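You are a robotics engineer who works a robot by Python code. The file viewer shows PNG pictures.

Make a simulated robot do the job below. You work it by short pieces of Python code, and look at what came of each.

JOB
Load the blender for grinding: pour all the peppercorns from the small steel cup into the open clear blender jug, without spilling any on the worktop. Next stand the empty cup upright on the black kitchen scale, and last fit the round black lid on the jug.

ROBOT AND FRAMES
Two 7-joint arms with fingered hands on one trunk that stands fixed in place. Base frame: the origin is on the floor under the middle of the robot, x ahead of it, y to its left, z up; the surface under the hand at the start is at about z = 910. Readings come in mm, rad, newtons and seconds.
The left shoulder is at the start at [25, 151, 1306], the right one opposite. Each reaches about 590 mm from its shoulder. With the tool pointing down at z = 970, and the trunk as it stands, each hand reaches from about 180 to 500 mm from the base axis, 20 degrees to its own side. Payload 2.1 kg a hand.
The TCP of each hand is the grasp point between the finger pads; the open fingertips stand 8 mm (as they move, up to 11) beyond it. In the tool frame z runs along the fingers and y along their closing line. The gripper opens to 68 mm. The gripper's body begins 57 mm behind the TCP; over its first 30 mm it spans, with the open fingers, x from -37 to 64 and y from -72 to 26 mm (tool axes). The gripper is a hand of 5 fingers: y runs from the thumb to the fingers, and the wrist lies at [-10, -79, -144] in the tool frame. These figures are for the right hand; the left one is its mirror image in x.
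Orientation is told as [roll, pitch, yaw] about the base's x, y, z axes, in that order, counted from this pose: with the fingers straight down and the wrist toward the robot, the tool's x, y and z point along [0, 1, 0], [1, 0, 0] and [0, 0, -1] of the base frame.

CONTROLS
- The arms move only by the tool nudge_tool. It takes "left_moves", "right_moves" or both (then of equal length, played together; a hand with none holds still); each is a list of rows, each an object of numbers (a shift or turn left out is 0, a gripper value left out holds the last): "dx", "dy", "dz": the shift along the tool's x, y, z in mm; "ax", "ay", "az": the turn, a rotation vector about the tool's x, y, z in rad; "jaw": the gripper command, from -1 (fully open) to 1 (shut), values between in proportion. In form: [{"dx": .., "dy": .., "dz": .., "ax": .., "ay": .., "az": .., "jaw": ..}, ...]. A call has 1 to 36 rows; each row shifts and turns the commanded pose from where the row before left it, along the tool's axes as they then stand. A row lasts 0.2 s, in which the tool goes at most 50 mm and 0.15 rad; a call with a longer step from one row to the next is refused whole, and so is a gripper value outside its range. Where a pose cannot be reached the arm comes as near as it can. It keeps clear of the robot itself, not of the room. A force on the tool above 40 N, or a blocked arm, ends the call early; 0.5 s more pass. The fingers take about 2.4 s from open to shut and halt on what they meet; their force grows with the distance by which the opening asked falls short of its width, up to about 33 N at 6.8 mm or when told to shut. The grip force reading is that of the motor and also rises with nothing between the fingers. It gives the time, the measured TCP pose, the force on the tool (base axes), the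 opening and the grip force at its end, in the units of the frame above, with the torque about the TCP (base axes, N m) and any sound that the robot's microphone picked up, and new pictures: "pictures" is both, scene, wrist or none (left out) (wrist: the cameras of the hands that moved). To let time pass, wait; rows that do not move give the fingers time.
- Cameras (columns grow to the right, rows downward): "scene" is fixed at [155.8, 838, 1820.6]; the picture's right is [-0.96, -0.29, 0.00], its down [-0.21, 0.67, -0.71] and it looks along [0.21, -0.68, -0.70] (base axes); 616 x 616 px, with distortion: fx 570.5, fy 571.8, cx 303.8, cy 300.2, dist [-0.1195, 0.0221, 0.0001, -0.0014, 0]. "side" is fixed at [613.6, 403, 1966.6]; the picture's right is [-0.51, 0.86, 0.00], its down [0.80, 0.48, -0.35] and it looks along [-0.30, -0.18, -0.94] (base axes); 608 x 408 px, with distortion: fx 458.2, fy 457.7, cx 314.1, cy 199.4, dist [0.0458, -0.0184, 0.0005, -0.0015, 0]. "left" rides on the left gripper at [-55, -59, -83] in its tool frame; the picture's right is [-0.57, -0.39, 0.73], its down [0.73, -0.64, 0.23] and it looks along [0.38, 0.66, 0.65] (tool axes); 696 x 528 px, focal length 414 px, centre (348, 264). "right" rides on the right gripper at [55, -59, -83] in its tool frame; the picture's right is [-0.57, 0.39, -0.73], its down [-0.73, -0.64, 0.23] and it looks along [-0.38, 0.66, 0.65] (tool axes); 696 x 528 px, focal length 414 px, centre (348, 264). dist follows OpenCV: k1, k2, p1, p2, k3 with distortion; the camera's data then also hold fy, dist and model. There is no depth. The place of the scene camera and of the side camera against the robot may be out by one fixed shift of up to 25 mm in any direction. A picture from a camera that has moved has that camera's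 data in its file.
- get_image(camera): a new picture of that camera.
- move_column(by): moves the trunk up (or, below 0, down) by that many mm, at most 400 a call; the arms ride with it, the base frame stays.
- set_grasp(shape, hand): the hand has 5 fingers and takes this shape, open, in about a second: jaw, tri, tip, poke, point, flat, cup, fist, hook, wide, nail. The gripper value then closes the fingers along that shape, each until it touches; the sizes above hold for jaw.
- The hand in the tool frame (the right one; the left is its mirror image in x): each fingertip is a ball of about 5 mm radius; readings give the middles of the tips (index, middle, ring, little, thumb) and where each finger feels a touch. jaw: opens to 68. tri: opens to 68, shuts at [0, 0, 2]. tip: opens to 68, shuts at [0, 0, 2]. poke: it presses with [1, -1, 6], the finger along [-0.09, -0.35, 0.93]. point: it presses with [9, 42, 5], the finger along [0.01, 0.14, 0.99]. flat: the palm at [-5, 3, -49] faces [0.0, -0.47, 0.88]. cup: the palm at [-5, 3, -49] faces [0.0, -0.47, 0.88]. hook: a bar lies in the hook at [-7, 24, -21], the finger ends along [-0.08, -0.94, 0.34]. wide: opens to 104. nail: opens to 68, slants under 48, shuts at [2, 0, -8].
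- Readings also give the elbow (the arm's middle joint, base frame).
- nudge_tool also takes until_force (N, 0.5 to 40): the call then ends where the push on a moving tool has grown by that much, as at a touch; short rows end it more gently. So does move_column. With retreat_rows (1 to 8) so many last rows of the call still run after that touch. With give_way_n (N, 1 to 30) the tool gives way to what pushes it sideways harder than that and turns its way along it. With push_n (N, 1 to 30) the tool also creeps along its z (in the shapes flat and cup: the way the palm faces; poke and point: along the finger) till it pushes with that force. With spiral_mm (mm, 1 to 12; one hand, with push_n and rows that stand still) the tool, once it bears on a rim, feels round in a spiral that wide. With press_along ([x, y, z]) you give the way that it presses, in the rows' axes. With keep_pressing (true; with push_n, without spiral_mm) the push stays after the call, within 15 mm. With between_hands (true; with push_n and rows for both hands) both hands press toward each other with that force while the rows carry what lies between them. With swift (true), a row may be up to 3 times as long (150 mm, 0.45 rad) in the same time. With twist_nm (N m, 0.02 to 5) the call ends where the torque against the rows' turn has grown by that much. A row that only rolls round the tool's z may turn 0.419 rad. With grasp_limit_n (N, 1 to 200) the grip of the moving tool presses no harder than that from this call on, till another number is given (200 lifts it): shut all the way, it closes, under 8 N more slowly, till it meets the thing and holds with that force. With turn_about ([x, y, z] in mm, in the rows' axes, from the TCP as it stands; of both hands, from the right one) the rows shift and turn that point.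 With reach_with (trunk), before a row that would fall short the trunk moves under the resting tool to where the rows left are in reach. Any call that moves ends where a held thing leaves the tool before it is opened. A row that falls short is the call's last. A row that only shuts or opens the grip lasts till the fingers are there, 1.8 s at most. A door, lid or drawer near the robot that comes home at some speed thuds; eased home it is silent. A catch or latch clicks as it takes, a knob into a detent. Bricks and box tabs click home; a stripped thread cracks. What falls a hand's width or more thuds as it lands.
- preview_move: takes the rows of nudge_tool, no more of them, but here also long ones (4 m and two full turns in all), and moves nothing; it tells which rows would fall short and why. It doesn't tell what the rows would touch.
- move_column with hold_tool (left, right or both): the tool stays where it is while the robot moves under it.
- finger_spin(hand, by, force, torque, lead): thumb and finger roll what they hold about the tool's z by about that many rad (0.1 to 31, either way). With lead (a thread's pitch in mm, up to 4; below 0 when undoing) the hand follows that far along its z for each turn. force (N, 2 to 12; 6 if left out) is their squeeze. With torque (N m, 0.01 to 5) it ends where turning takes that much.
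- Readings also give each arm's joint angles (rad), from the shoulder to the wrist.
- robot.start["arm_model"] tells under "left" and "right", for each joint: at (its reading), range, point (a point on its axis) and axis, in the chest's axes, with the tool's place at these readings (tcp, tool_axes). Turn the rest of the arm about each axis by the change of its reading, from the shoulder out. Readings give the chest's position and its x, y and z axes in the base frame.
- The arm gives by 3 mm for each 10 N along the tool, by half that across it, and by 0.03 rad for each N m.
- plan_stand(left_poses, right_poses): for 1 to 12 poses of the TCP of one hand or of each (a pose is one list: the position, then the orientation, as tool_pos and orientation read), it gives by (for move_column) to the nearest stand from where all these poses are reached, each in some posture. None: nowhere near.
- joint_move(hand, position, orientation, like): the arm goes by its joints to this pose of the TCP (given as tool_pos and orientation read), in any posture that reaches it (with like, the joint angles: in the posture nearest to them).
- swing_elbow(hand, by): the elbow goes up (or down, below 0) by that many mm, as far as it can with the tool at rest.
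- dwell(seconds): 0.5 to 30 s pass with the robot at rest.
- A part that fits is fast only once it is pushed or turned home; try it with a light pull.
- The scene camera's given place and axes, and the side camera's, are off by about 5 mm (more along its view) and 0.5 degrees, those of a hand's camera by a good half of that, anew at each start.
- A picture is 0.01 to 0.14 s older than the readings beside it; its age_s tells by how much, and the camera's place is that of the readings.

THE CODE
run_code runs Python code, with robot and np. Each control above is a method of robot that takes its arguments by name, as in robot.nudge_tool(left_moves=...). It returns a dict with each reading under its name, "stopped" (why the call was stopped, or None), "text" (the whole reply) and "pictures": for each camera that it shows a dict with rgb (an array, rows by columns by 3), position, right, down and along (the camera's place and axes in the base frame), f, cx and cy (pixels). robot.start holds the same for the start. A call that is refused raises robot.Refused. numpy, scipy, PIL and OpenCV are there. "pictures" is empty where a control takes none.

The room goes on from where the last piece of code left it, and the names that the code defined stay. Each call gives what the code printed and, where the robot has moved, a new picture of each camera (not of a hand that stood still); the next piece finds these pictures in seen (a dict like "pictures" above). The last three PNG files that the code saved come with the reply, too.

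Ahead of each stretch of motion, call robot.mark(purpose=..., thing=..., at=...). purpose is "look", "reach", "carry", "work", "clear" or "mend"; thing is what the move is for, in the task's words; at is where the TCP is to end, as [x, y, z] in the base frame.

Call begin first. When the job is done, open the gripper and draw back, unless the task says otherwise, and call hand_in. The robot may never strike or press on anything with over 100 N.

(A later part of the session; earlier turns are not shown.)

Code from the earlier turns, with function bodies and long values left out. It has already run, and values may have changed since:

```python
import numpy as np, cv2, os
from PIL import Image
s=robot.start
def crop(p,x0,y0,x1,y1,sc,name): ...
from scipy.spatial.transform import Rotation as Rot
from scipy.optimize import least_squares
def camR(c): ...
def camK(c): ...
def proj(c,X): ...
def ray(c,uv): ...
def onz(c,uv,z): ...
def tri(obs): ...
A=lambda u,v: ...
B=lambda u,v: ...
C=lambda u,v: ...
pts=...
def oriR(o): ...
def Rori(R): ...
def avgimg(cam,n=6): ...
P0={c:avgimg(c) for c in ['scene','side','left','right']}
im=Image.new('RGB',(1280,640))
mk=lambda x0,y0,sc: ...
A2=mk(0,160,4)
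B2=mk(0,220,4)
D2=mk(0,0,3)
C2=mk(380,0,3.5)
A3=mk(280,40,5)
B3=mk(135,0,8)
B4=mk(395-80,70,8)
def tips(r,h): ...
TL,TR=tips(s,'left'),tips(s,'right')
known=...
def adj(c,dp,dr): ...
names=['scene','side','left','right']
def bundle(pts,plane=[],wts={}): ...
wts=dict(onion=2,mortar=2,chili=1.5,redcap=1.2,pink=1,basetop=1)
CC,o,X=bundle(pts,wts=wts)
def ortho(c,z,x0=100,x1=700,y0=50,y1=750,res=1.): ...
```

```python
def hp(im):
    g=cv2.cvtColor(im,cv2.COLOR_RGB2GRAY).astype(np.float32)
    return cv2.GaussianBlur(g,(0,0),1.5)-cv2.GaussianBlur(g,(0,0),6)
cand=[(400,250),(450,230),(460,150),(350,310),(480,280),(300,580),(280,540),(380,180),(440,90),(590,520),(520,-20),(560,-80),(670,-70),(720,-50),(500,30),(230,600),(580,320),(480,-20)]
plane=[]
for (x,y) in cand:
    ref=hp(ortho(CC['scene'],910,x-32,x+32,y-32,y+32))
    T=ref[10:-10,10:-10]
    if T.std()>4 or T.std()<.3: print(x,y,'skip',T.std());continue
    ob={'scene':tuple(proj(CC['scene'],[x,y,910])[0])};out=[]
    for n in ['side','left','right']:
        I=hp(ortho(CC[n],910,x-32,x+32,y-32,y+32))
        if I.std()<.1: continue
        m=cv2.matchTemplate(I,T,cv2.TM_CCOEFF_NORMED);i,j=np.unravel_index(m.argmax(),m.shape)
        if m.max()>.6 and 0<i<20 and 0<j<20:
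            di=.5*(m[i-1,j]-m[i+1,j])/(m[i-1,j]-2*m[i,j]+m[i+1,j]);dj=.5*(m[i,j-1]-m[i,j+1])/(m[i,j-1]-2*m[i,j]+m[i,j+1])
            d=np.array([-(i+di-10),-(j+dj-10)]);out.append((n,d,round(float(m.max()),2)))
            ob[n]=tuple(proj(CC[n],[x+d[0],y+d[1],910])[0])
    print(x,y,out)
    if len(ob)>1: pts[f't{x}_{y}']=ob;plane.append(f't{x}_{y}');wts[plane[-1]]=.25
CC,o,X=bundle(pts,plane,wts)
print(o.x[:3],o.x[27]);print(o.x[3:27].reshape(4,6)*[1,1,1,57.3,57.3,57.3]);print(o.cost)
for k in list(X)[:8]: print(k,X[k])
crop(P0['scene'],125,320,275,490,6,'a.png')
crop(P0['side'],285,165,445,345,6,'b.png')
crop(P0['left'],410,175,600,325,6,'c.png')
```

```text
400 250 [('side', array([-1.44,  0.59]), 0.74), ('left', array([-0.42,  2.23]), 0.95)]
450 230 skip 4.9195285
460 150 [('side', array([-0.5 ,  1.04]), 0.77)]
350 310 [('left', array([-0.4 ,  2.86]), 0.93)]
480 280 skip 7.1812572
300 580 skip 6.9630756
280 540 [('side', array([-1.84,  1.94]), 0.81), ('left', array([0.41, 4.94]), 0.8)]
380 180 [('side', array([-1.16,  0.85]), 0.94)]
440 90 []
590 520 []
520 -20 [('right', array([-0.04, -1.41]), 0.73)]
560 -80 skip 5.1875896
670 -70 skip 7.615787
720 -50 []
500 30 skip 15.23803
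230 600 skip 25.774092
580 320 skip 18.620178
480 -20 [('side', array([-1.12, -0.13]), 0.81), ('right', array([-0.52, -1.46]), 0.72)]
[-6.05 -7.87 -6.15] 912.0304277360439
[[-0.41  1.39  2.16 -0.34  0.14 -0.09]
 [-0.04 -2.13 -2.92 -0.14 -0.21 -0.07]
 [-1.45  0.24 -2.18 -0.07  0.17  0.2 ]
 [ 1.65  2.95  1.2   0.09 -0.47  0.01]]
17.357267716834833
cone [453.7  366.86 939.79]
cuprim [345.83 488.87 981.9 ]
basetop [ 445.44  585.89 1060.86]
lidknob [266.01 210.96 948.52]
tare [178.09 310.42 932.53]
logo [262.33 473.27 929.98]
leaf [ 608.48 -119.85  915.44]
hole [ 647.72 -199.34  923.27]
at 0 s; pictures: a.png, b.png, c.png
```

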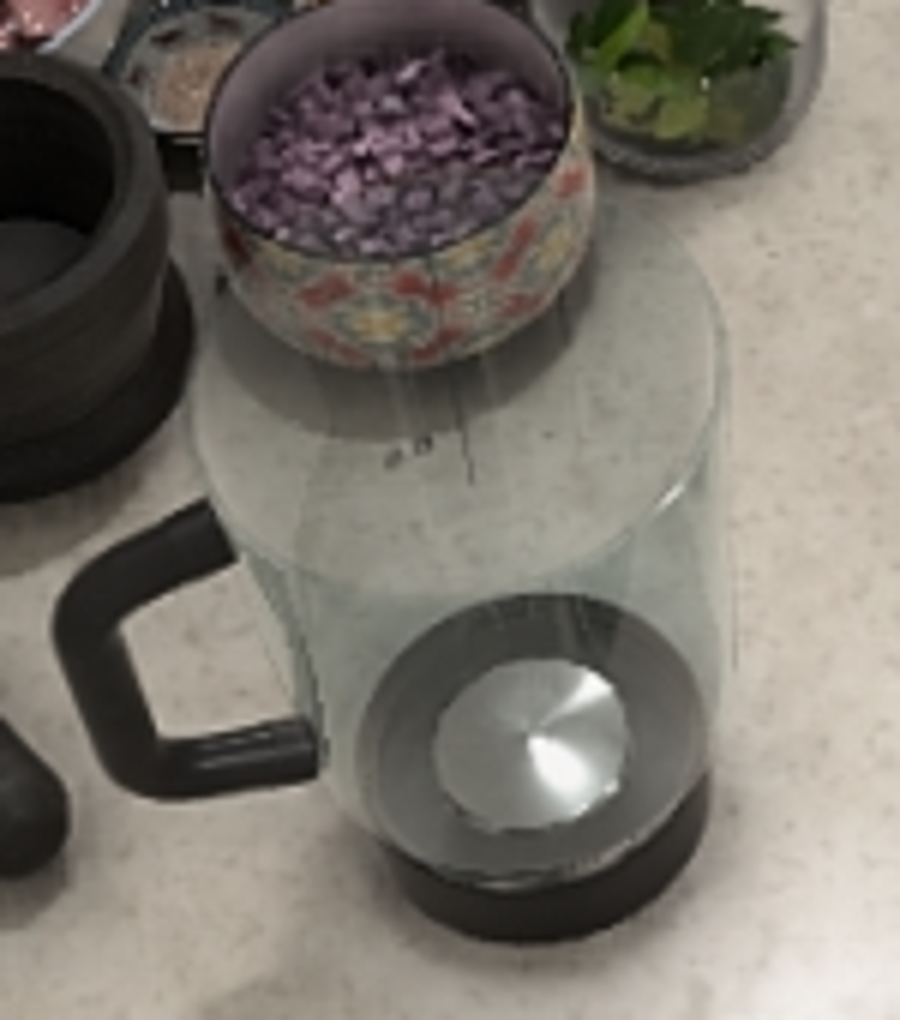

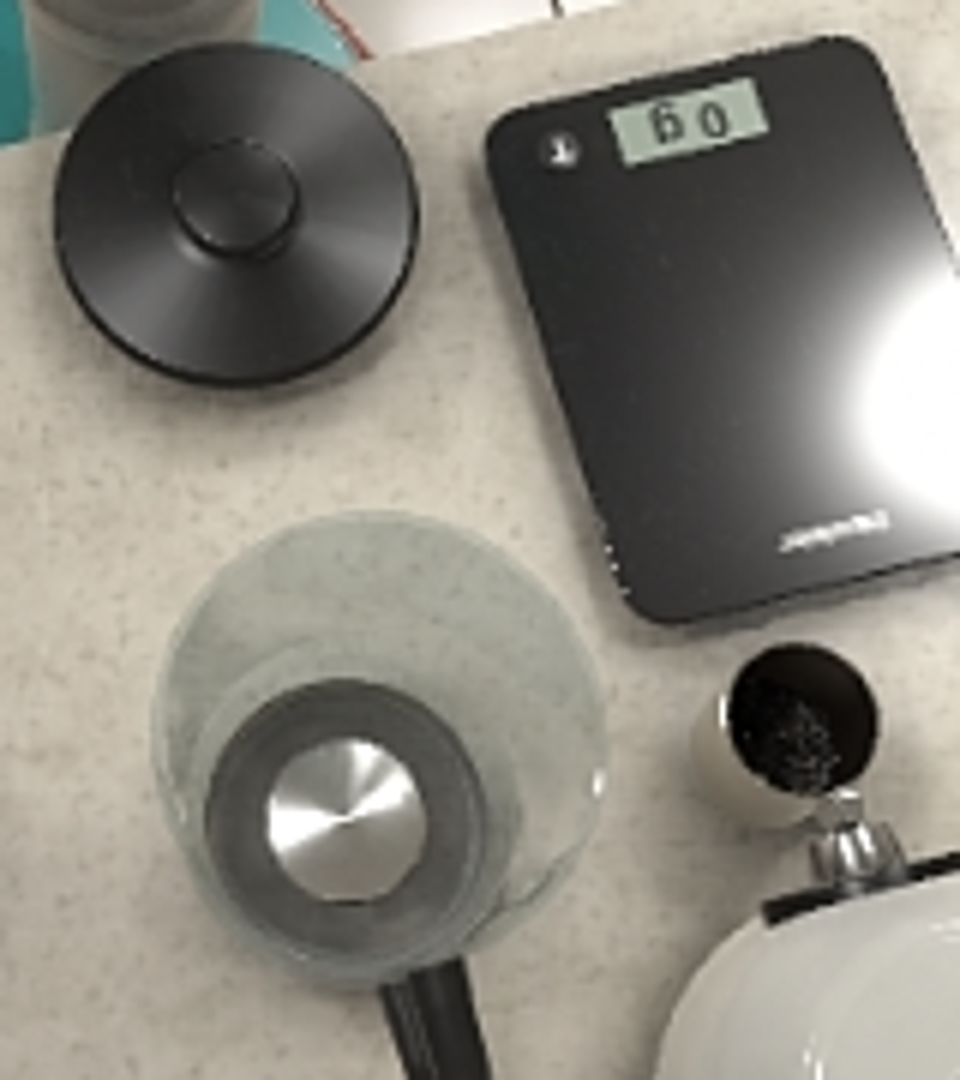

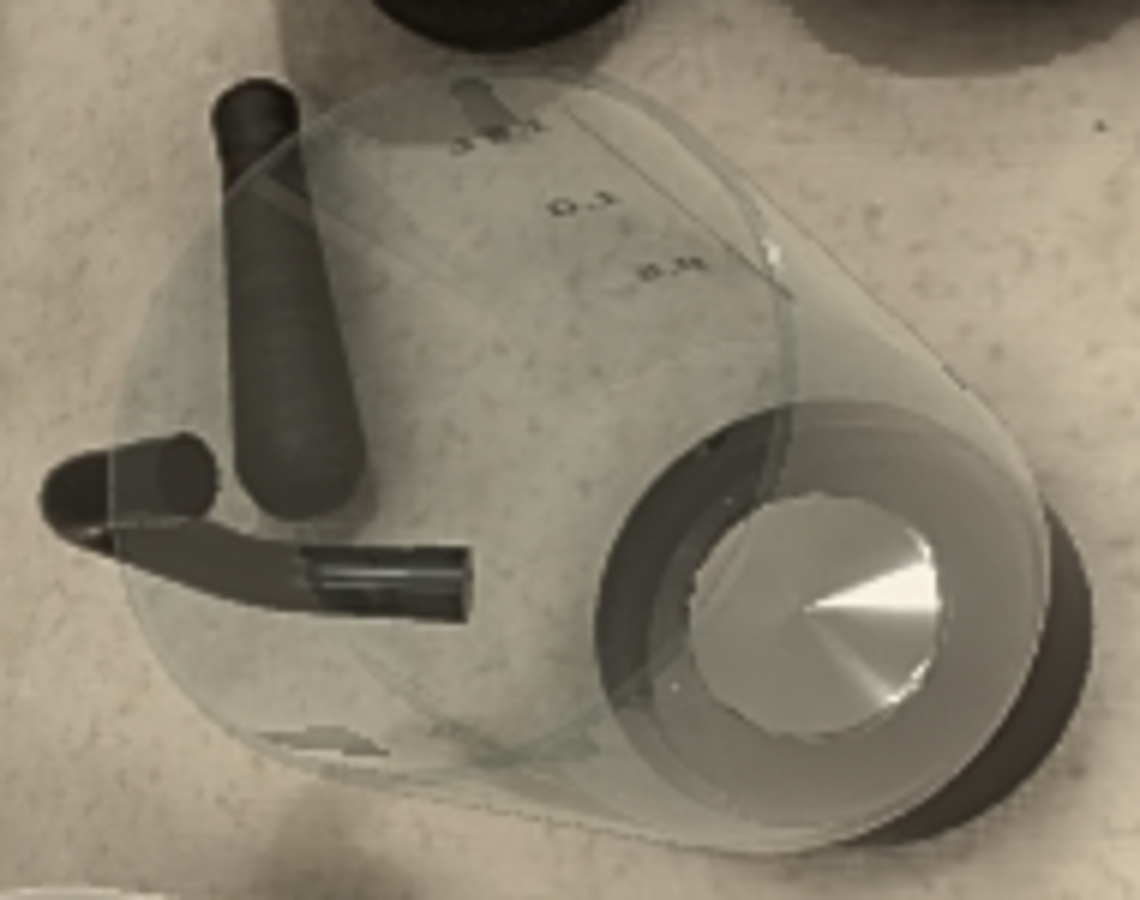

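```python
def fitcirc(obs,x0,fixz=None,fixr=None):
    def res(x):
        r=[]
        z=x[2] if fixz is None else fixz; rr=x[3] if fixr is None else fixr
        for c,L in obs:
            for uv in L: r.append(np.linalg.norm(onz(c,uv,z)[:2]-x[:2])-rr)
        return r
    o=least_squares(res,x0);return o.x,np.sqrt(np.mean(np.array(o.fun)**2))
def circ(x,y,z,r,n=90):
    t=np.linspace(0,2*np.pi,n);return np.c_[x+r*np.cos(t),y+r*np.sin(t),np.full(n,z)]
def overlay(c,box,sc,sets,name=None,rad=1,gamma=1):
    x0,y0,x1,y1=box
    rgb=(255*(c['rgb']/255.)**gamma).astype(np.uint8)
    im=np.array(Image.fromarray(rgb).crop(box).resize((int((x1-x0)*sc),int((y1-y0)*sc)),Image.BICUBIC))
    cols=[(255,0,0),(0,255,0),(0,128,255),(255,255,0),(255,0,255),(0,255,255)]
    for i,S in enumerate(sets):
        S=np.atleast_2d(S);S=S[(S-c['position'])@c['along']>5]
        if len(S)==0: continue
        for uv in proj(c,S):
            if abs(uv).max()<5000: cv2.circle(im,(int(round((uv[0]+.5-x0)*sc-.5)),int(round((uv[1]+.5-y0)*sc-.5))),rad,cols[i%6],-1)
    if name: Image.fromarray(im).save(name)
    return im
a=mk(125,320,6);b=mk(285,165,6);c=mk(410,175,6)
M=lambda f,L:[f(*p) for p in L]
jugobs=[(CC['scene'],M(a,[(192,410),(205,485),(727,340),(705,270),(660,218),(300,575),(400,600),(600,560),(690,480)])),
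(CC['side'],M(b,[(370,508),(152,740),(607,740),(215,580),(545,580),(560,890),(205,895),(470,955),(340,975)])),
(CC['left'],M(c,[(108,470),(135,340),(225,198),(300,132),(500,60),(797,370),(785,450),(135,610),(200,715),(300,768),(420,782),(615,710)]))]
JUG,e=fitcirc(jugobs,[453,367,1130,70]);print(JUG,e)
lidobs=[(CC['side'],M(b,[(237,40),(54,212),(420,212),(108,90),(365,90)])),(CC['scene'],M(A,[(629,215),(862,222),(745,124),(670,145),(830,157)]))]
print(fitcirc(lidobs,[266,211,935,70]))
cupobs=[(CC['side'],M(b,[(803,642),(880,718),(725,718),(803,797),(857,665),(748,665)])),(CC['scene'],M(A,[(408,548),(516,548),(463,499),(463,599)])),(CC['left'],M(C,[(417,744),(417,901),(342,822),(493,822)]))]
CUP,e=fitcirc(cupobs,[345,489,982,27]);print(CUP,e)
crop(P0['scene'],190,480,290,560,10,'a.png')
crop(P0['left'],440,345,580,440,8,'b.png')
overlay(P0['scene'],(290,360,390,450),10,[],'c.png',gamma=.6);
```

```text
[ 452.29  367.38 1117.58   69.63] 0.9442654970053619
(array([266.17, 212.14, 934.48,  72.89]), np.float64(0.29276320495955566))
[346.09 489.4  982.88  27.43] 0.6104666554777227
at 0 s; pictures: a.png, b.png, c.png
```

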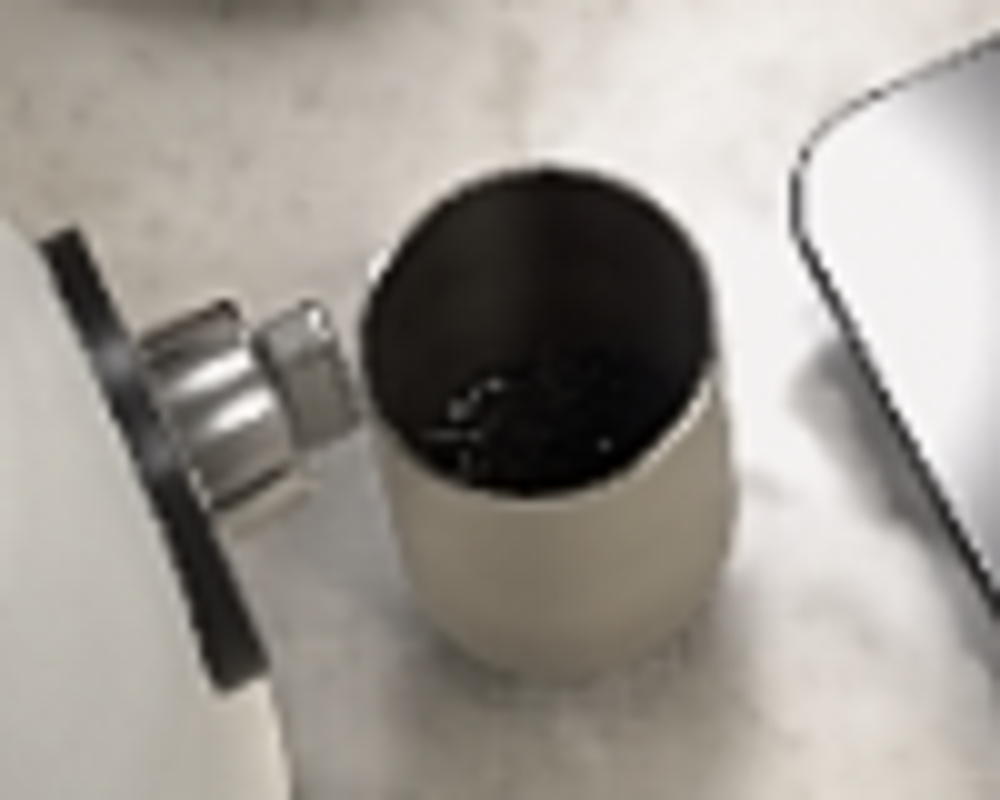

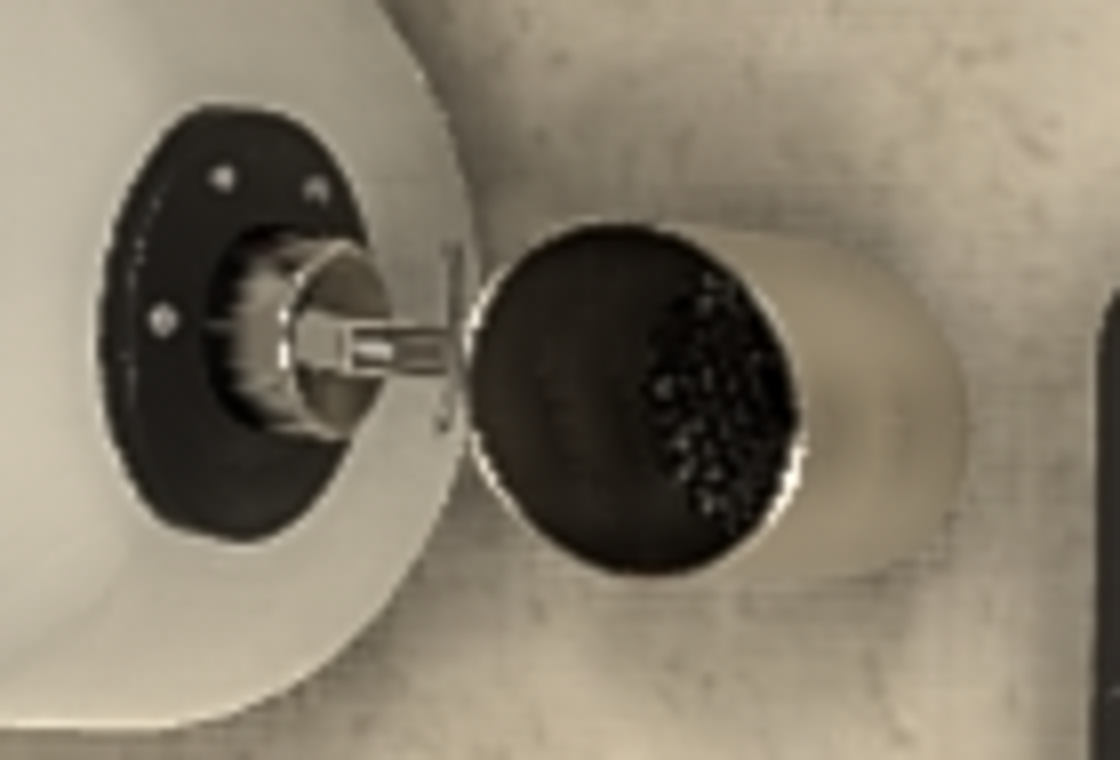

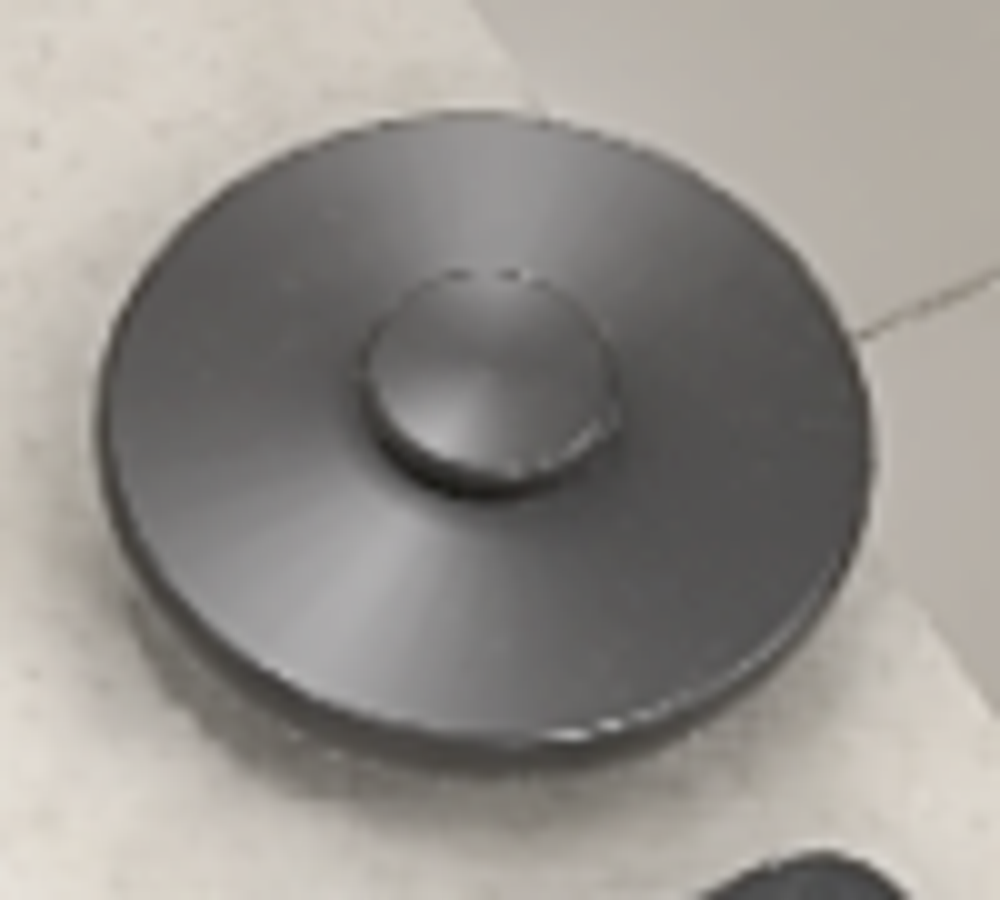

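```python
a10=mk(290,360,10);a11=mk(190,480,10);c8=mk(440,345,8)
knobobs=[(CC['side'],M(b,[(237,138),(175,197),(298,195),(237,252),(280,155),(193,238)])),(CC['scene'],M(a10,[(490,272),(367,370),(617,385),(500,478),(590,442),(400,445)]))]
KN,e=fitcirc(knobobs,[266,211,948,25]);print('knob',KN,e)
lidobs=[(CC['side'],M(b,[(237,42),(57,212),(417,212),(237,376)])),(CC['scene'],M(a10,[(480,113),(107,410),(872,450),(520,742),(300,700),(750,672),(150,560)]))]
LID,e=fitcirc(lidobs,[266,211,935,70]);print('lid',LID,e)
print('dial tip top',tri([(CC['scene'],a11(322,308)),(CC['left'],c8(355,345))]))
print('dial tip bot',tri([(CC['scene'],a11(360,415)),(CC['left'],c8(447,350))]))
print('dial face',tri([(CC['scene'],a11(262,395)),(CC['left'],c8(340,345)),(CC['side'],b(852,822))]))
for uv in [(535,490),(850,340),(1018,575),(680,762)]: print('scale',onz(CC['scene'],A(*uv),931))
cx,cy=CUP[:2]
sets=[circ(cx,cy,983,27.4),circ(cx,cy,935,30),circ(cx,cy,912,24)]
i1=overlay(CC['scene'],(205,485,285,560),8,sets);i2=overlay(CC['left'],(490,360,570,435),8,sets)
Image.fromarray(np.hstack([i1,i2])).save('a.png')
sets=[circ(*JUG),circ(JUG[0],JUG[1],912,50),circ(445.4,586,1061,55),circ(445.4,586,925,90),circ(*KN),circ(*LID)]
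overlay(CC['scene'],(80,320,400,616),3.5,sets,'b.png');overlay(CC['side'],(285,165,505,405),4,sets,'c.png');
```

```text
knob [266.06 211.39 948.34  23.85] 0.47953706340741836
lid [265.5  211.71 935.49  71.62] 0.4640696113874066
dial tip top (array([ 369.93,  508.74, 1013.47]), [array([0.5, 0.3]), array([-0.4, -0.5])])
dial tip bot (array([368.84, 509.65, 981.06]), [array([-0.7, -0.4]), array([0.6, 0.8])])
dial face (array([ 375.76,  517.76, 1000.29]), [array([ 1.5, -0.3]), array([-0.8,  0.3]), array([-0.3,  0.8])])
scale [331.85 423.54 931.  ]
scale [184.83 278.67 931.  ]
scale [ 65.78 396.54 931.  ]
scale [213.49 542.82 931.  ]
at 0 s; pictures: a.png, b.png, c.png
```

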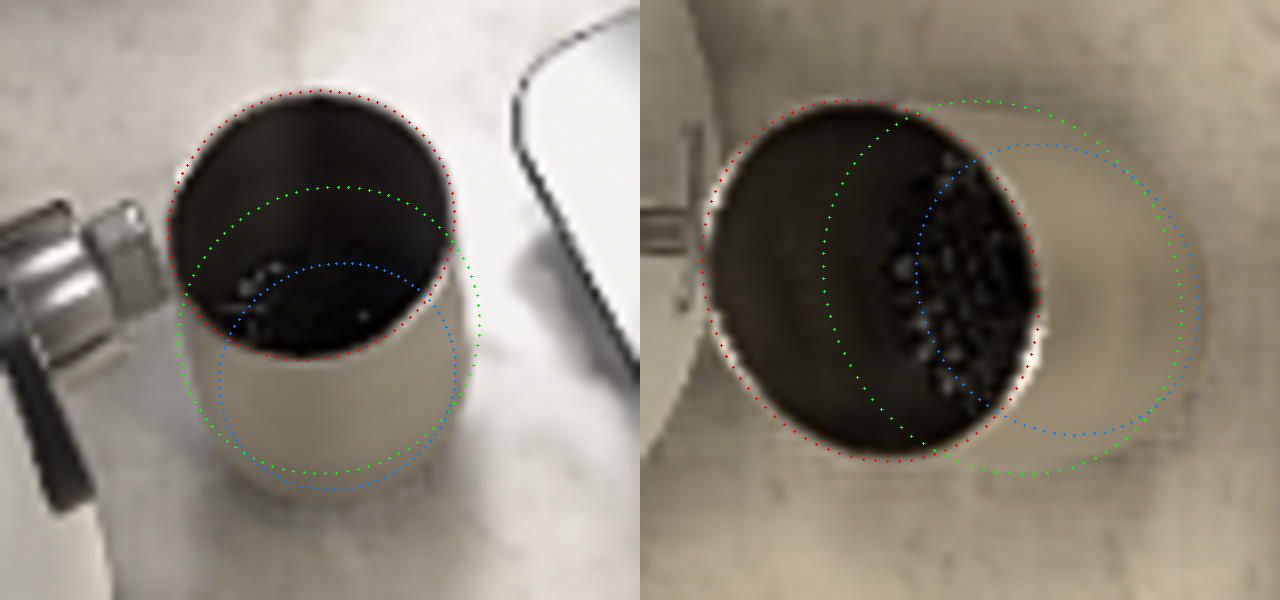

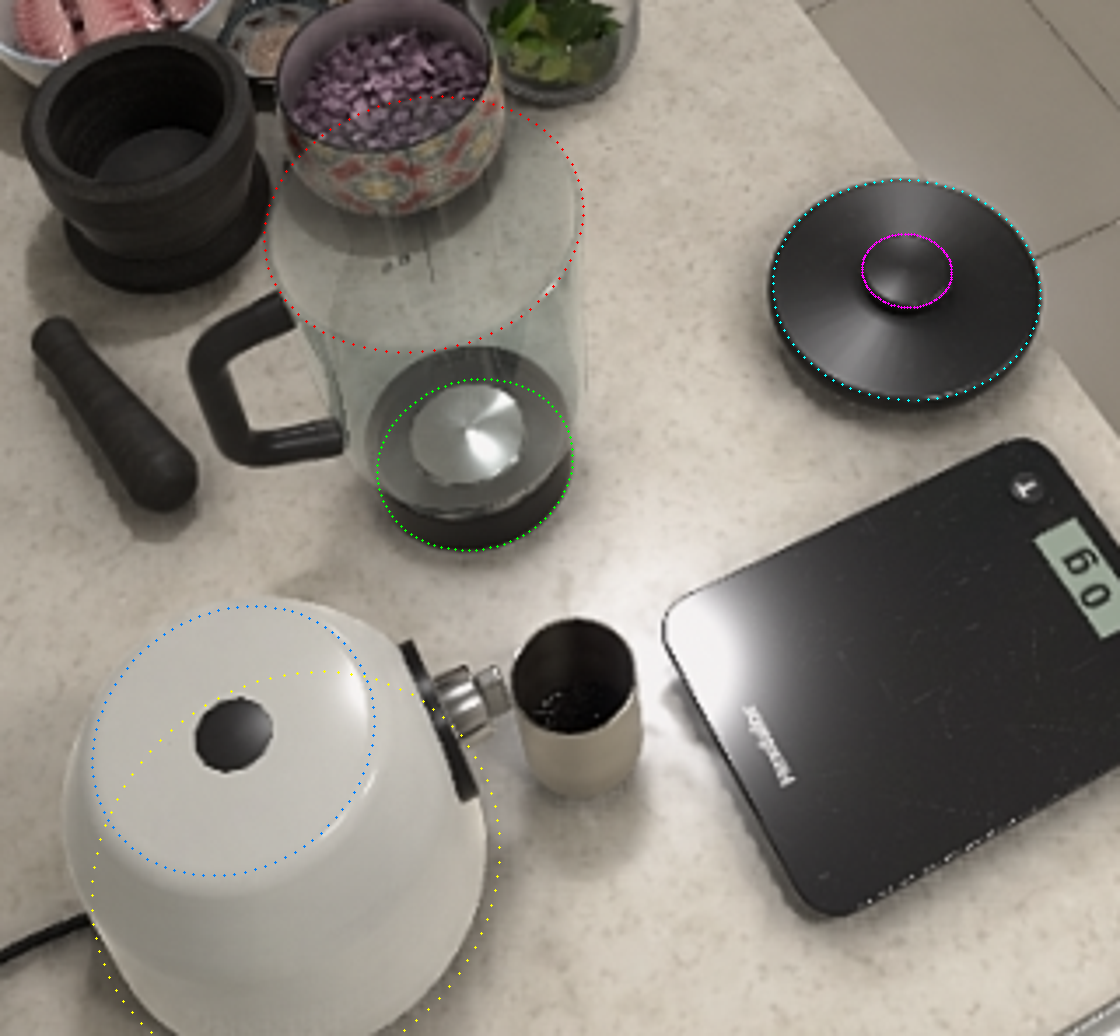

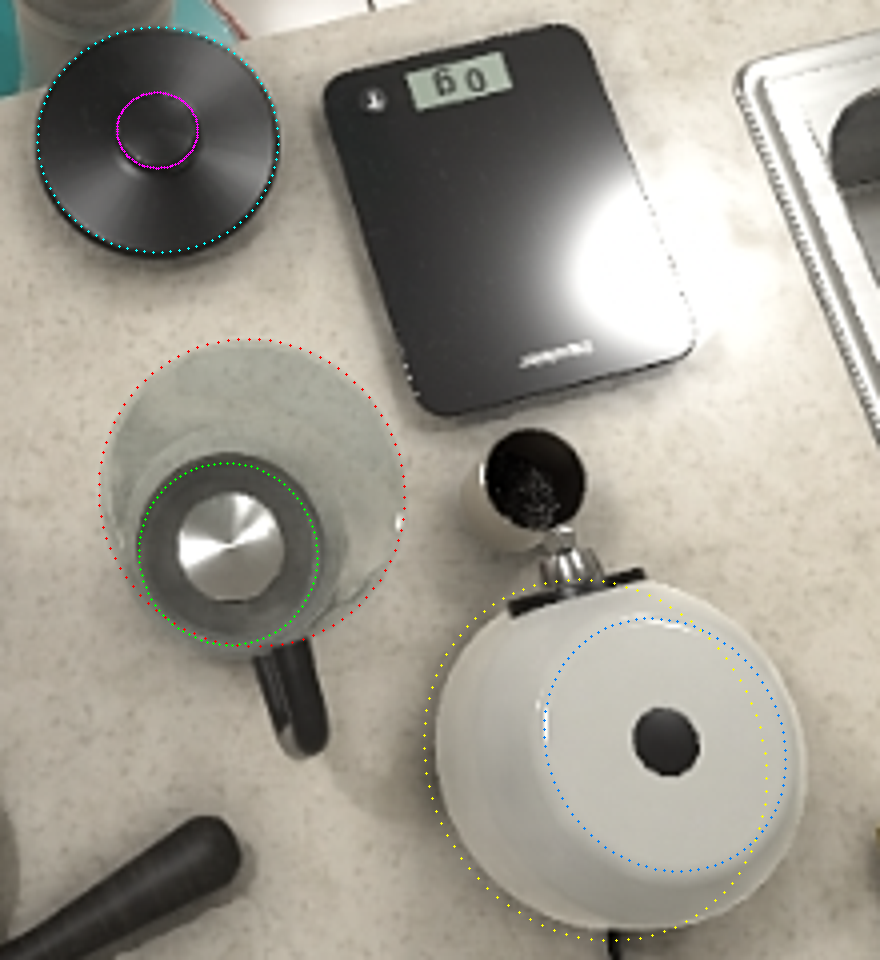

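```python
AM=s['arm_model']['left']
qa=np.array(AM['at']);rng=np.array(AM['range']);jp=np.array(AM['point']);ja=np.array(AM['axis']);ja/=np.linalg.norm(ja,axis=1)[:,None]
def rod(a,t):
    K=np.array([[0,-a[2],a[1]],[a[2],0,-a[0]],[-a[1],a[0],0]]);return np.eye(3)+np.sin(t)*K+(1-np.cos(t))*K@K
chP=np.array(s['chest position']);chR=np.array(s['chest axes']).T
def fk(q,dz=0,cP=None,cR=None):
    R=(chR if cR is None else cR).copy();t=(chP if cP is None else cP)+[0,0,dz];J=[];Ax=[]
    for i in range(7):
        J.append(R@jp[i]+t);Ax.append(R@ja[i])
        Q=rod(ja[i],q[i]-qa[i]);t=t+R@(jp[i]-Q@jp[i]);R=R@Q
    return R@np.array(AM['tcp'])+t,R@np.array(AM['tool_axes']).T,np.array(J),np.array(Ax)
p,R,J,Ax=fk(s['left_joint angles']);print(p,R,J,sep='\n');print('wrist in tool',(J[5]-p)@R,(J[6]-p)@R,Ax[6]@R)
def ik(p,R,q0,dz=0,w=0.5):
    def res(q):
        pp,RR,J,_=fk(q,dz)
        return np.r_[pp-p,200*Rot.from_matrix(RR@R.T).as_rotvec(),w*(q-q0)]
    o=least_squares(res,np.clip(q0,rng[:,0]+.06,rng[:,1]-.06),bounds=(rng[:,0]+.05,rng[:,1]-.05))
    return o.x,np.linalg.norm(o.fun[:6])
def sideR(yaw,pitch):
    yaw,pitch=np.radians([yaw,pitch])
    z=np.array([np.cos(yaw)*np.cos(pitch),np.sin(yaw)*np.cos(pitch),-np.sin(pitch)]);y=np.array([-np.sin(yaw),np.cos(yaw),0])
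    return np.c_[np.cross(y,z),y,z]
rs=np.random.RandomState(0)
for dz in [-50,-100,-150]:
  for yaw,pitch in [(45,30),(35,30),(25,30),(35,40)]:
    sol=[]
    for k in range(6):
        q,e=ik(np.array([346,489,957.]),sideR(yaw,pitch),np.array([.7,.6,0,1,0,0,0])+rs.randn(7)*[.3,.3,.7,.3,1.5,1,1.5],dz)
        sol.append((e,q))
    sol.sort(key=lambda x:x[0])
    print(dz,yaw,pitch)
    for e,q in sol[:3]: print('   ',round(e,1),q,fk(q,dz)[2][3],fk(q,dz)[2][5])
```

```text
[ 245.02  343.02 1440.79]
[[-0.  1.  0.]
 [ 1.  0.  0.]
 [ 0.  0. -1.]]
[[  25.37   92.21 1306.67]
 [  25.35  151.31 1306.63]
 [  26.37  209.96 1336.  ]
 [  45.29  337.74 1421.49]
 [  80.51  359.   1477.26]
 [ 165.69  352.42 1584.53]
 [ 198.84  352.58 1540.63]]
wrist in tool [   9.86  -79.21 -143.78] [  9.86 -46.09 -99.86] [ 0.  -0.6 -0.8]
-50 45 30
    0.0 [ 0.58  0.44  0.18  0.6   2.14  0.95 -0.24] [ 150.09  249.04 1104.18] [ 310.48  341.47 1020.36]
    0.0 [ 0.91  0.76 -1.61  0.6  -2.81  1.1   0.26] [ 161.21  283.9  1145.65] [ 310.48  341.47 1020.36]
    0.0 [ 0.83  0.76 -1.35  0.6   0.16 -1.12 -2.95] [ 156.34  283.47 1139.46] [ 310.44  341.47 1020.35]
-50 35 30
    0.0 [ 0.79  0.11  1.43  0.85  1.07  0.27 -0.53] [ 176.77  200.39 1104.91] [ 285.4   349.88 1020.36]
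    0.0 [ 0.53  0.24  0.8   0.85  1.82  0.58 -0.62] [ 142.15  220.36 1083.58] [ 285.4   349.88 1020.37]
    0.0 [ 0.71  0.91 -1.24  0.85  0.02 -1.06 -2.95] [ 128.8   308.73 1143.19] [ 285.37  349.89 1020.35]
-50 25 30
    0.0 [ 0.25  0.6   0.08  0.97 -0.64 -0.74  2.71] [  91.02  276.33 1088.09] [ 262.14  362.53 1020.36]
    0.0 [ 0.26  0.73 -0.19  0.97  2.64  0.81 -0.27] [  89.11  293.46 1101.46] [ 262.16  362.52 1020.35]
    0.0 [ 0.35  0.88 -0.57  0.97  2.81  0.88 -0.06] [  93.62  310.62 1121.31] [ 262.16  362.51 1020.35]
-50 35 40
    0.0 [ 1.04  0.13  1.82  0.87  0.79  0.22 -0.79] [ 203.24  204.78 1138.93] [ 296.02  357.32 1041.88]
    0.0 [ 0.49  0.38  0.48  0.87  2.29  0.85 -0.83] [ 134.86  243.06 1089.47] [ 296.02  357.32 1041.88]
    0.0 [ 0.43  0.64 -0.09  0.87  2.71  1.02 -0.55] [ 119.14  279.09 1104.23] [ 296.02  357.32 1041.88]
-100 45 30
    0.0 [ 1.12  1.   -1.77  1.04 -2.74  1.3   0.26] [ 146.75  321.76 1139.09] [ 310.48  341.47 1020.35]
    0.0 [ 0.85  0.04  1.27  1.04  1.37  0.54 -0.79] [ 190.98  183.46 1065.59] [ 310.47  341.47 1020.36]
    0.0 [ 0.69  0.12  0.95  1.04 -1.43 -0.74  2.35] [ 170.03  197.11 1047.49] [ 310.45  341.47 1020.35]
-100 35 30
    0.0 [ 0.41  0.3   0.57  1.19 -0.87 -0.85  2.25] [ 121.74  229.48 1025.11] [ 285.38  349.88 1020.35]
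    0.0 [ 1.16  0.01  1.87  1.19  0.11 -0.01 -0.12] [ 219.97  178.58 1107.93] [ 285.4   349.88 1020.35]
    0.0 [ 0.64  0.08  1.04  1.19  2.    0.56 -1.18] [ 161.35  189.93 1038.2 ] [ 285.39  349.89 1020.37]
-100 25 30
    0.0 [ 0.23  1.02 -0.42  1.27 -0.18 -1.04  2.92] [  73.92  331.56 1090.44] [ 262.14  362.52 1020.35]
    0.0 [ 0.26  1.04 -0.48  1.27 -0.16 -1.04  2.95] [  75.16  333.85 1094.62] [ 262.14  362.52 1020.36]
    0.0 [ 0.44  0.19  0.83  1.27 -0.67 -0.61  1.77] [ 125.83  211.8  1020.63] [ 262.14  362.52 1020.35]
-100 35 40
    0.0 [ 0.4   0.49  0.31  1.17 -0.56 -1.12  2.2 ] [ 116.81  261.5  1039.76] [ 296.    357.32 1041.87]
    0.0 [ 0.8   0.06  1.18  1.17 -1.16 -0.63  1.67] [ 184.21  188.5  1059.2 ] [ 296.    357.32 1041.87]
    0.0 [ 0.48  0.34  0.56  1.17  2.39  1.   -1.11] [ 133.15  236.03 1034.71] [ 296.03  357.32 1041.88]
-150 45 30
    0.0 [ 0.56  0.26  0.59  1.27  2.14  1.07 -0.95] [150.25 220.4  989.36] [ 310.48  341.47 1020.36]
    0.0 [ 0.5   0.36  0.44  1.27 -0.87 -1.17  2.27] [138.23 238.22 989.13] [ 310.46  341.47 1020.35]
    0.0 [ 1.42 -0.01  1.99  1.27 -0.11  0.18 -0.09] [ 238.87  173.02 1108.62] [ 310.48  341.47 1020.35]
-150 35 30
    0.0 [ 0.29  0.63  0.2   1.4  -0.48 -1.22  2.36] [ 94.94 283.53 995.3 ] [ 285.38  349.88 1020.35]
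    0.0 [ 0.43  0.32  0.56  1.4  -0.73 -1.01  2.04] [124.52 233.06 978.21] [ 285.38  349.88 1020.34]
    0.0 [ 0.35  0.45  0.4   1.4   2.51  1.11 -0.96] [109.85 254.97 982.08] [ 285.4   349.88 1020.36]
-150 25 30
    0.0 [ 0.13  0.82  0.13  1.47 -0.24 -1.11  2.43] [  65.28  312.68 1012.7 ] [ 262.14  362.52 1020.35]
    0.0 [ 0.31  0.38  0.57  1.47  2.67  0.93 -1.26] [102.47 245.84 973.69] [ 262.16  362.52 1020.36]
    0.0 [ 1.52  1.33 -2.13  1.47  0.24 -1.11 -2.95] [  96.52  358.53 1138.04] [ 262.14  362.53 1020.35]
-150 35 40
    0.0 [ 0.86  1.23 -1.11  1.36 -2.81  1.35 -0.27] [ 102.09  350.03 1102.12] [ 296.02  357.32 1041.87]
    0.0 [ 0.39  0.62  0.23  1.36  2.74  1.33 -1.  ] [ 111.17  282.63 1002.55] [ 296.02  357.32 1041.88]
    0.0 [ 0.84  0.05  1.08  1.36  2.11  0.81 -1.65] [ 191.21  185.13 1016.26] [ 296.02  357.32 1041.88]
at 0 s; pictures: none, as the robot has not moved
```

```python
# hand as spheres (left hand, tool frame)
def seg(a,b,r,n=5): return [(*(np.array(a)+(np.array(b)-np.array(a))*t),r) for t in np.linspace(0,1,n)]
HS=np.array(seg([0,-35,1],[0,-28,-35],8)+seg([0,-28,-35],[0,-24,-65],14,3)+seg([-4,34,2],[-8,15,-45],8)+seg([7,34,3],[5,17,-47],8)+seg([18,34,0],[18,15,-47],8)+seg([28,32,-12],[30,10,-52],8)
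 +seg([0,8,-58],[0,-35,-88],17)+seg([22,5,-60],[22,-35,-88],17)+seg([10,-50,-105],[10,-62,-121],32,2)+[(10,-79,-144,46),(-55,-59,-83,14),(-59,-66,-90,22),(-35,-62,-105,16)])
def rimclear(p,R,cupT=None):
    W=p+HS[:,:3]@R.T
    rr=np.linalg.norm(W[:,:2]-JUG[:2],axis=1)
    d=np.hypot(rr-68,np.maximum(W[:,2]-1118,0))-HS[:,3]-2
    return d.min(),int(d.argmin())
GH=24 # grip below rim
def pourpose(yaw,pitch,delta,tilt,back=12,h=22):
    R=sideR(yaw,pitch);a=np.radians(yaw+delta);d=np.array([np.cos(a),np.sin(a),0]);ax=np.cross([0,0,1],d)
    Q=rod(ax,np.radians(tilt));lip=np.array([JUG[0],JUG[1],1118+h])-back*d
    return lip-Q@(27.5*d+[0,0,GH]),Q@R
for pitch in [20,30]:
  for delta in [-30,-45,-60,-75,90,120]:
    print(pitch,delta,[(t,round(rimclear(*pourpose(20,pitch,delta,t))[0]),rimclear(*pourpose(20,pitch,delta,t))[1]) for t in [80,100,120,135]])
def rowsto(p0,R0_,poses):
    rows=[]
    for e in poses:
        p,R=e[0],e[1]
        d=R0_.T@(np.array(p)-p0);a=Rot.from_matrix(R0_.T@R).as_rotvec()
        r=dict(zip(['dx','dy','dz','ax','ay','az'],map(float,np.r_[d,a])))
        if len(e)>2 and e[2] is not None: r['jaw']=float(e[2])
        rows.append(r);p0,R0_=np.array(p,float),R
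    return rows
p0=np.array(s['left_tool_pos']);Rs=oriR(s['left_orientation'])
r=robot.preview_move(left_moves=rowsto(p0,Rs,[([270,410,1100],sideR(38,30)),([300,450,1000],sideR(38,30)),([346,489,958],sideR(38,30))]))
print(r)
```

```text
20 -30 [(80, 23, 0), (100, 32, 0), (120, 32, 42), (135, 22, 42)]
20 -45 [(80, 21, 0), (100, 28, 0), (120, 18, 42), (135, 12, 41)]
20 -60 [(80, 22, 0), (100, 12, 42), (120, 6, 41), (135, 3, 41)]
20 -75 [(80, 6, 42), (100, -1, 41), (120, -6, 42), (135, -11, 42)]
20 90 [(80, 2, 23), (100, 16, 23), (120, 24, 28), (135, 22, 28)]
20 120 [(80, -9, 33), (100, -1, 33), (120, 6, 29), (135, 6, 30)]
30 -30 [(80, 23, 0), (100, 32, 0), (120, 18, 42), (135, 11, 41)]
30 -45 [(80, 21, 0), (100, 18, 42), (120, 7, 41), (135, 2, 41)]
30 -60 [(80, 16, 42), (100, 3, 42), (120, -3, 41), (135, -9, 42)]
30 -75 [(80, 0, 42), (100, -8, 41), (120, -17, 42), (135, -24, 42)]
30 90 [(80, 4, 23), (100, 16, 23), (120, 21, 28), (135, 18, 28)]
30 120 [(80, -3, 33), (100, 0, 33), (120, 4, 33), (135, 1, 30)]
{'stopped': None, 'text': 'left hand would fall short: row 3 (row 3: joint 7 at its end (1 is at the shoulder); short by 14.0 mm and 0.0 rad; the last pose is in reach with the trunk moved by -100.0 mm; with reach_with the robot looks for a place from which the rows are in reach)\nleft fingertips at the last pose, as now bent (base frame): [[324.0, 519.0, 960.0], [320.0, 517.0, 950.0], [313.0, 512.0, 942.0], [303.0, 501.0, 939.0], [369.0, 457.0, 957.0]]', 'left hand would fall short': 'row 3 (row 3: joint 7 at its end (1 is at the shoulder); short by 14.0 mm and 0.0 rad; the last pose is in reach with the trunk moved by -100.0 mm; with reach_with the robot looks for a place from which the rows are in reach)', 'left fingertips at the last pose, as now bent (base frame)':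 [[324.0, 519.0, 960.0], [320.0, 517.0, 950.0], [313.0, 512.0, 942.0], [303.0, 501.0, 939.0], [369.0, 457.0, 957.0]], 'pictures': {}}
at 0 s; pictures: scene, side
```

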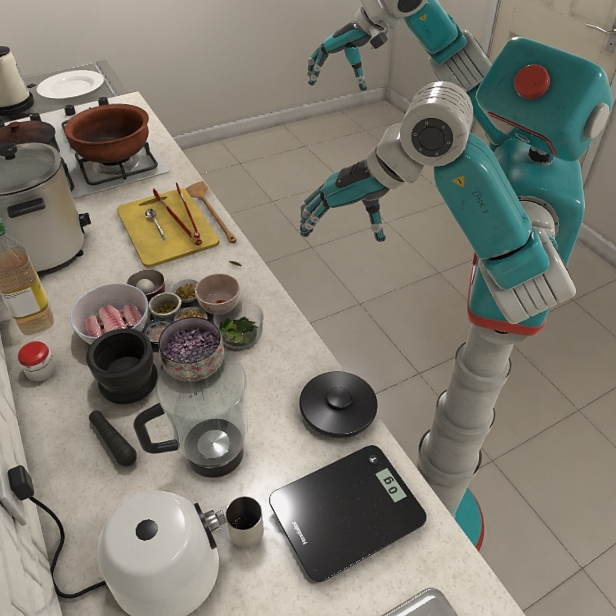

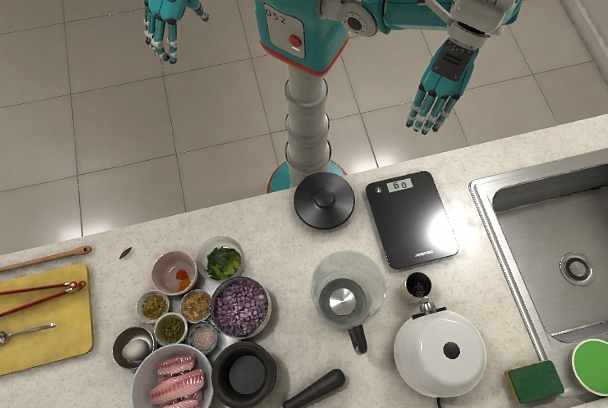

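```python
def topR(yaw): return oriR([0,0,np.radians(yaw)])
mid=rng.mean(1);half=(rng[:,1]-rng[:,0])/2
def ikm(p,R,q0,dz):
    lo=rng[:,0]+.02;hi=rng[:,1]-.02;hi[5]=-.05
    def res(q):
        pp,RR,J,_=fk(q,dz)
        return np.r_[pp+[4,3,-1]-p,200*Rot.from_matrix(RR@R.T).as_rotvec(),1.5*((q-mid)/half)**3]
    o=least_squares(res,np.clip(q0,lo+.01,hi-.01),bounds=(lo,hi),max_nfev=150)
    return o.x,np.linalg.norm(o.fun[:6])
seq=[('cup35/30',np.array([346,489,958.]),sideR(35,30)),('cup30/25',np.array([346,489,958.]),sideR(30,25)),('lift',np.array([335,450,1180.]),sideR(25,27))]
seq+=[(f'pour{y}/{t}',*pourpose(y,27,-40,t)) for y in [0,20] for t in [45,90,130]]
seq+=[(f'scale{y}',np.array([215,427,979.]),sideR(y,27)) for y in [10,30]]+[(f'lid{y}',np.array([266,211,945.]),topR(y)) for y in [-20,10]]+[(f'fit{y}',np.array([452,367,1135.]),topR(y)) for y in [0,25]]+[('above',np.array([452,367,1175.]),topR(20))]
for dz in [-60,-100]:
    q=np.array([.4,.4,.4,1.2,-.8,-.9,2.2])
    for n,p,R in seq:
        q,e=ikm(p,R,q,dz);J=fk(q,dz)[2]
        print(dz,n,round(e,1),q,'elbow',J[3].round(),'wrist',J[5].round())
print(robot.plan_stand(left_poses=[list(map(float,np.r_[p,Rori(R)])) for n,p,R in [seq[i] for i in [0,1,2,6,7,8,10,12,14,15]]])['text'])
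```

```text
-60 cup35/30 0.0 [ 0.55  0.14  0.94  1.01 -1.29 -0.54  2.31] elbow [ 146.  203. 1070.] wrist [ 281.  347. 1022.]
-60 cup30/25 0.0 [ 0.59  0.09  1.14  1.03 -1.39 -0.27  2.27] elbow [ 149.  194. 1070.] wrist [ 265.  350. 1011.]
-60 lift 0.0 [ 0.64  0.19  0.68  1.96 -0.54 -1.33  1.34] elbow [ 164.  209. 1086.] wrist [ 244.  319. 1237.]
-60 pour0/45 0.0 [ 0.68  0.27  0.32  1.64 -0.59 -1.28  0.87] elbow [ 172.  216. 1096.] wrist [ 321.  281. 1219.]
-60 pour0/90 0.0 [ 0.84  0.22  0.12  1.38 -1.04 -1.27  0.46] elbow [ 197.  203. 1119.] wrist [ 370.  239. 1219.]
-60 pour0/130 0.0 [ 0.91  0.26 -0.14  1.06 -1.28 -1.24  0.22] elbow [ 206.  203. 1132.] wrist [ 403.  212. 1180.]
-60 pour20/45 0.0 [ 0.81  0.11  0.29  1.48 -1.08 -1.41  1.14] elbow [ 196.  182. 1111.] wrist [ 357.  242. 1219.]
-60 pour20/90 0.0 [ 1.08  0.11  0.18  0.92 -1.46 -1.45  0.78] elbow [ 227.  179. 1163.] wrist [ 418.  220. 1219.]
-60 pour20/130 13.7 [ 1.32  0.14 -0.14  0.24 -1.51 -1.47  0.61] elbow [ 241.  179. 1213.] wrist [ 440.  204. 1183.]
-60 scale10 0.0 [-0.42  0.06  0.82  1.94  0.04 -0.48  1.61] elbow [ -52.  182. 1043.] wrist [  94.  323. 1036.]
-60 scale30 0.0 [-0.31 -0.    0.67  1.97 -0.65 -0.78  2.2 ] elbow [ -27.  167. 1033.] wrist [ 136.  289. 1036.]
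-60 lid-20 0.0 [ 0.21  1.35 -0.88  2.14  0.49 -0.62  0.79] elbow [  54.  360. 1185.] wrist [ 191.  244. 1090.]
-60 lid10 0.0 [ 0.17  1.21 -0.84  2.25  0.19 -1.11  1.36] elbow [  56.  349. 1155.] wrist [ 182.  204. 1090.]
-60 fit0 0.0 [ 1.48  0.89 -1.03  0.73  1.33 -1.18 -0.24] elbow [ 181.  307. 1242.] wrist [ 369.  374. 1280.]
-60 fit25 0.0 [ 1.51  0.94 -1.2   0.96  1.08 -1.19  0.45] elbow [ 174.  313. 1243.] wrist [ 372.  339. 1280.]
-60 above 0.0 [ 1.65  0.9  -1.24  0.86  1.17 -1.26  0.28] elbow [ 179.  308. 1264.] wrist [ 370.  346. 1320.]
-100 cup35/30 0.0 [ 0.5   0.15  0.81  1.24 -0.99 -0.71  2.06] elbow [ 139.  202. 1025.] wrist [ 281.  347. 1022.]
-100 cup30/25 0.0 [ 0.48  0.11  0.92  1.27 -0.92 -0.52  1.96] elbow [ 134.  195. 1021.] wrist [ 265.  350. 1011.]
-100 lift 0.0 [ 0.86  0.16  0.7   1.95 -0.63 -1.37  1.16] elbow [ 197.  202. 1079.] wrist [ 244.  319. 1237.]
-100 pour0/45 0.0 [ 0.83  0.22  0.37  1.65 -0.64 -1.34  0.72] elbow [ 194.  208. 1078.] wrist [ 321.  281. 1219.]
-100 pour0/90 0.0 [ 0.95  0.2   0.14  1.38 -1.04 -1.29  0.33] elbow [ 211.  199. 1099.] wrist [ 370.  239. 1219.]
-100 pour0/130 0.0 [ 0.98  0.25 -0.11  1.12 -1.25 -1.24  0.08] elbow [ 214.  203. 1106.] wrist [ 403.  212. 1180.]
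-100 pour20/45 0.0 [ 0.93  0.09  0.31  1.49 -1.12 -1.44  1.02] elbow [ 212.  178. 1093.] wrist [ 357.  242. 1219.]
-100 pour20/90 0.0 [ 1.18  0.1   0.19  0.93 -1.48 -1.46  0.67] elbow [ 234.  178. 1143.] wrist [ 418.  220. 1219.]
-100 pour20/130 10.4 [ 1.42  0.14 -0.14  0.24 -1.51 -1.47  0.51] elbow [ 243.  179. 1193.] wrist [ 444.  204. 1181.]
-100 scale10 0.0 [-0.42  0.08  0.87  2.11  0.12 -0.67  1.56] elbow [ -54.  187. 1005.] wrist [  94.  323. 1036.]
-100 scale30 0.0 [-0.32  0.04  0.69  2.15 -0.52 -0.95  2.07] elbow [-28. 177. 995.] wrist [ 136.  289. 1036.]
-100 lid-20 0.0 [ 0.26  1.47 -0.82  2.27  0.63 -0.68  0.79] elbow [  51.  367. 1172.] wrist [ 191.  244. 1090.]
-100 lid10 0.0 [ 0.33  1.33 -0.89  2.39  0.34 -1.19  1.39] elbow [  62.  359. 1144.] wrist [ 182.  204. 1090.]
-100 fit0 0.0 [ 1.65  0.83 -1.1   0.62  1.33 -1.26 -0.28] elbow [ 188.  298. 1227.] wrist [ 369.  374. 1280.]
-100 fit25 0.0 [ 1.66  0.9  -1.27  0.89  1.12 -1.28  0.4 ] elbow [ 179.  308. 1225.] wrist [ 372.  339. 1280.]
-100 above 0.0 [ 1.8   0.82 -1.26  0.7   1.18 -1.33  0.19] elbow [ 187.  294. 1248.] wrist [ 370.  346. 1320.]
by: None
at 0 s; pictures: scene, side
```

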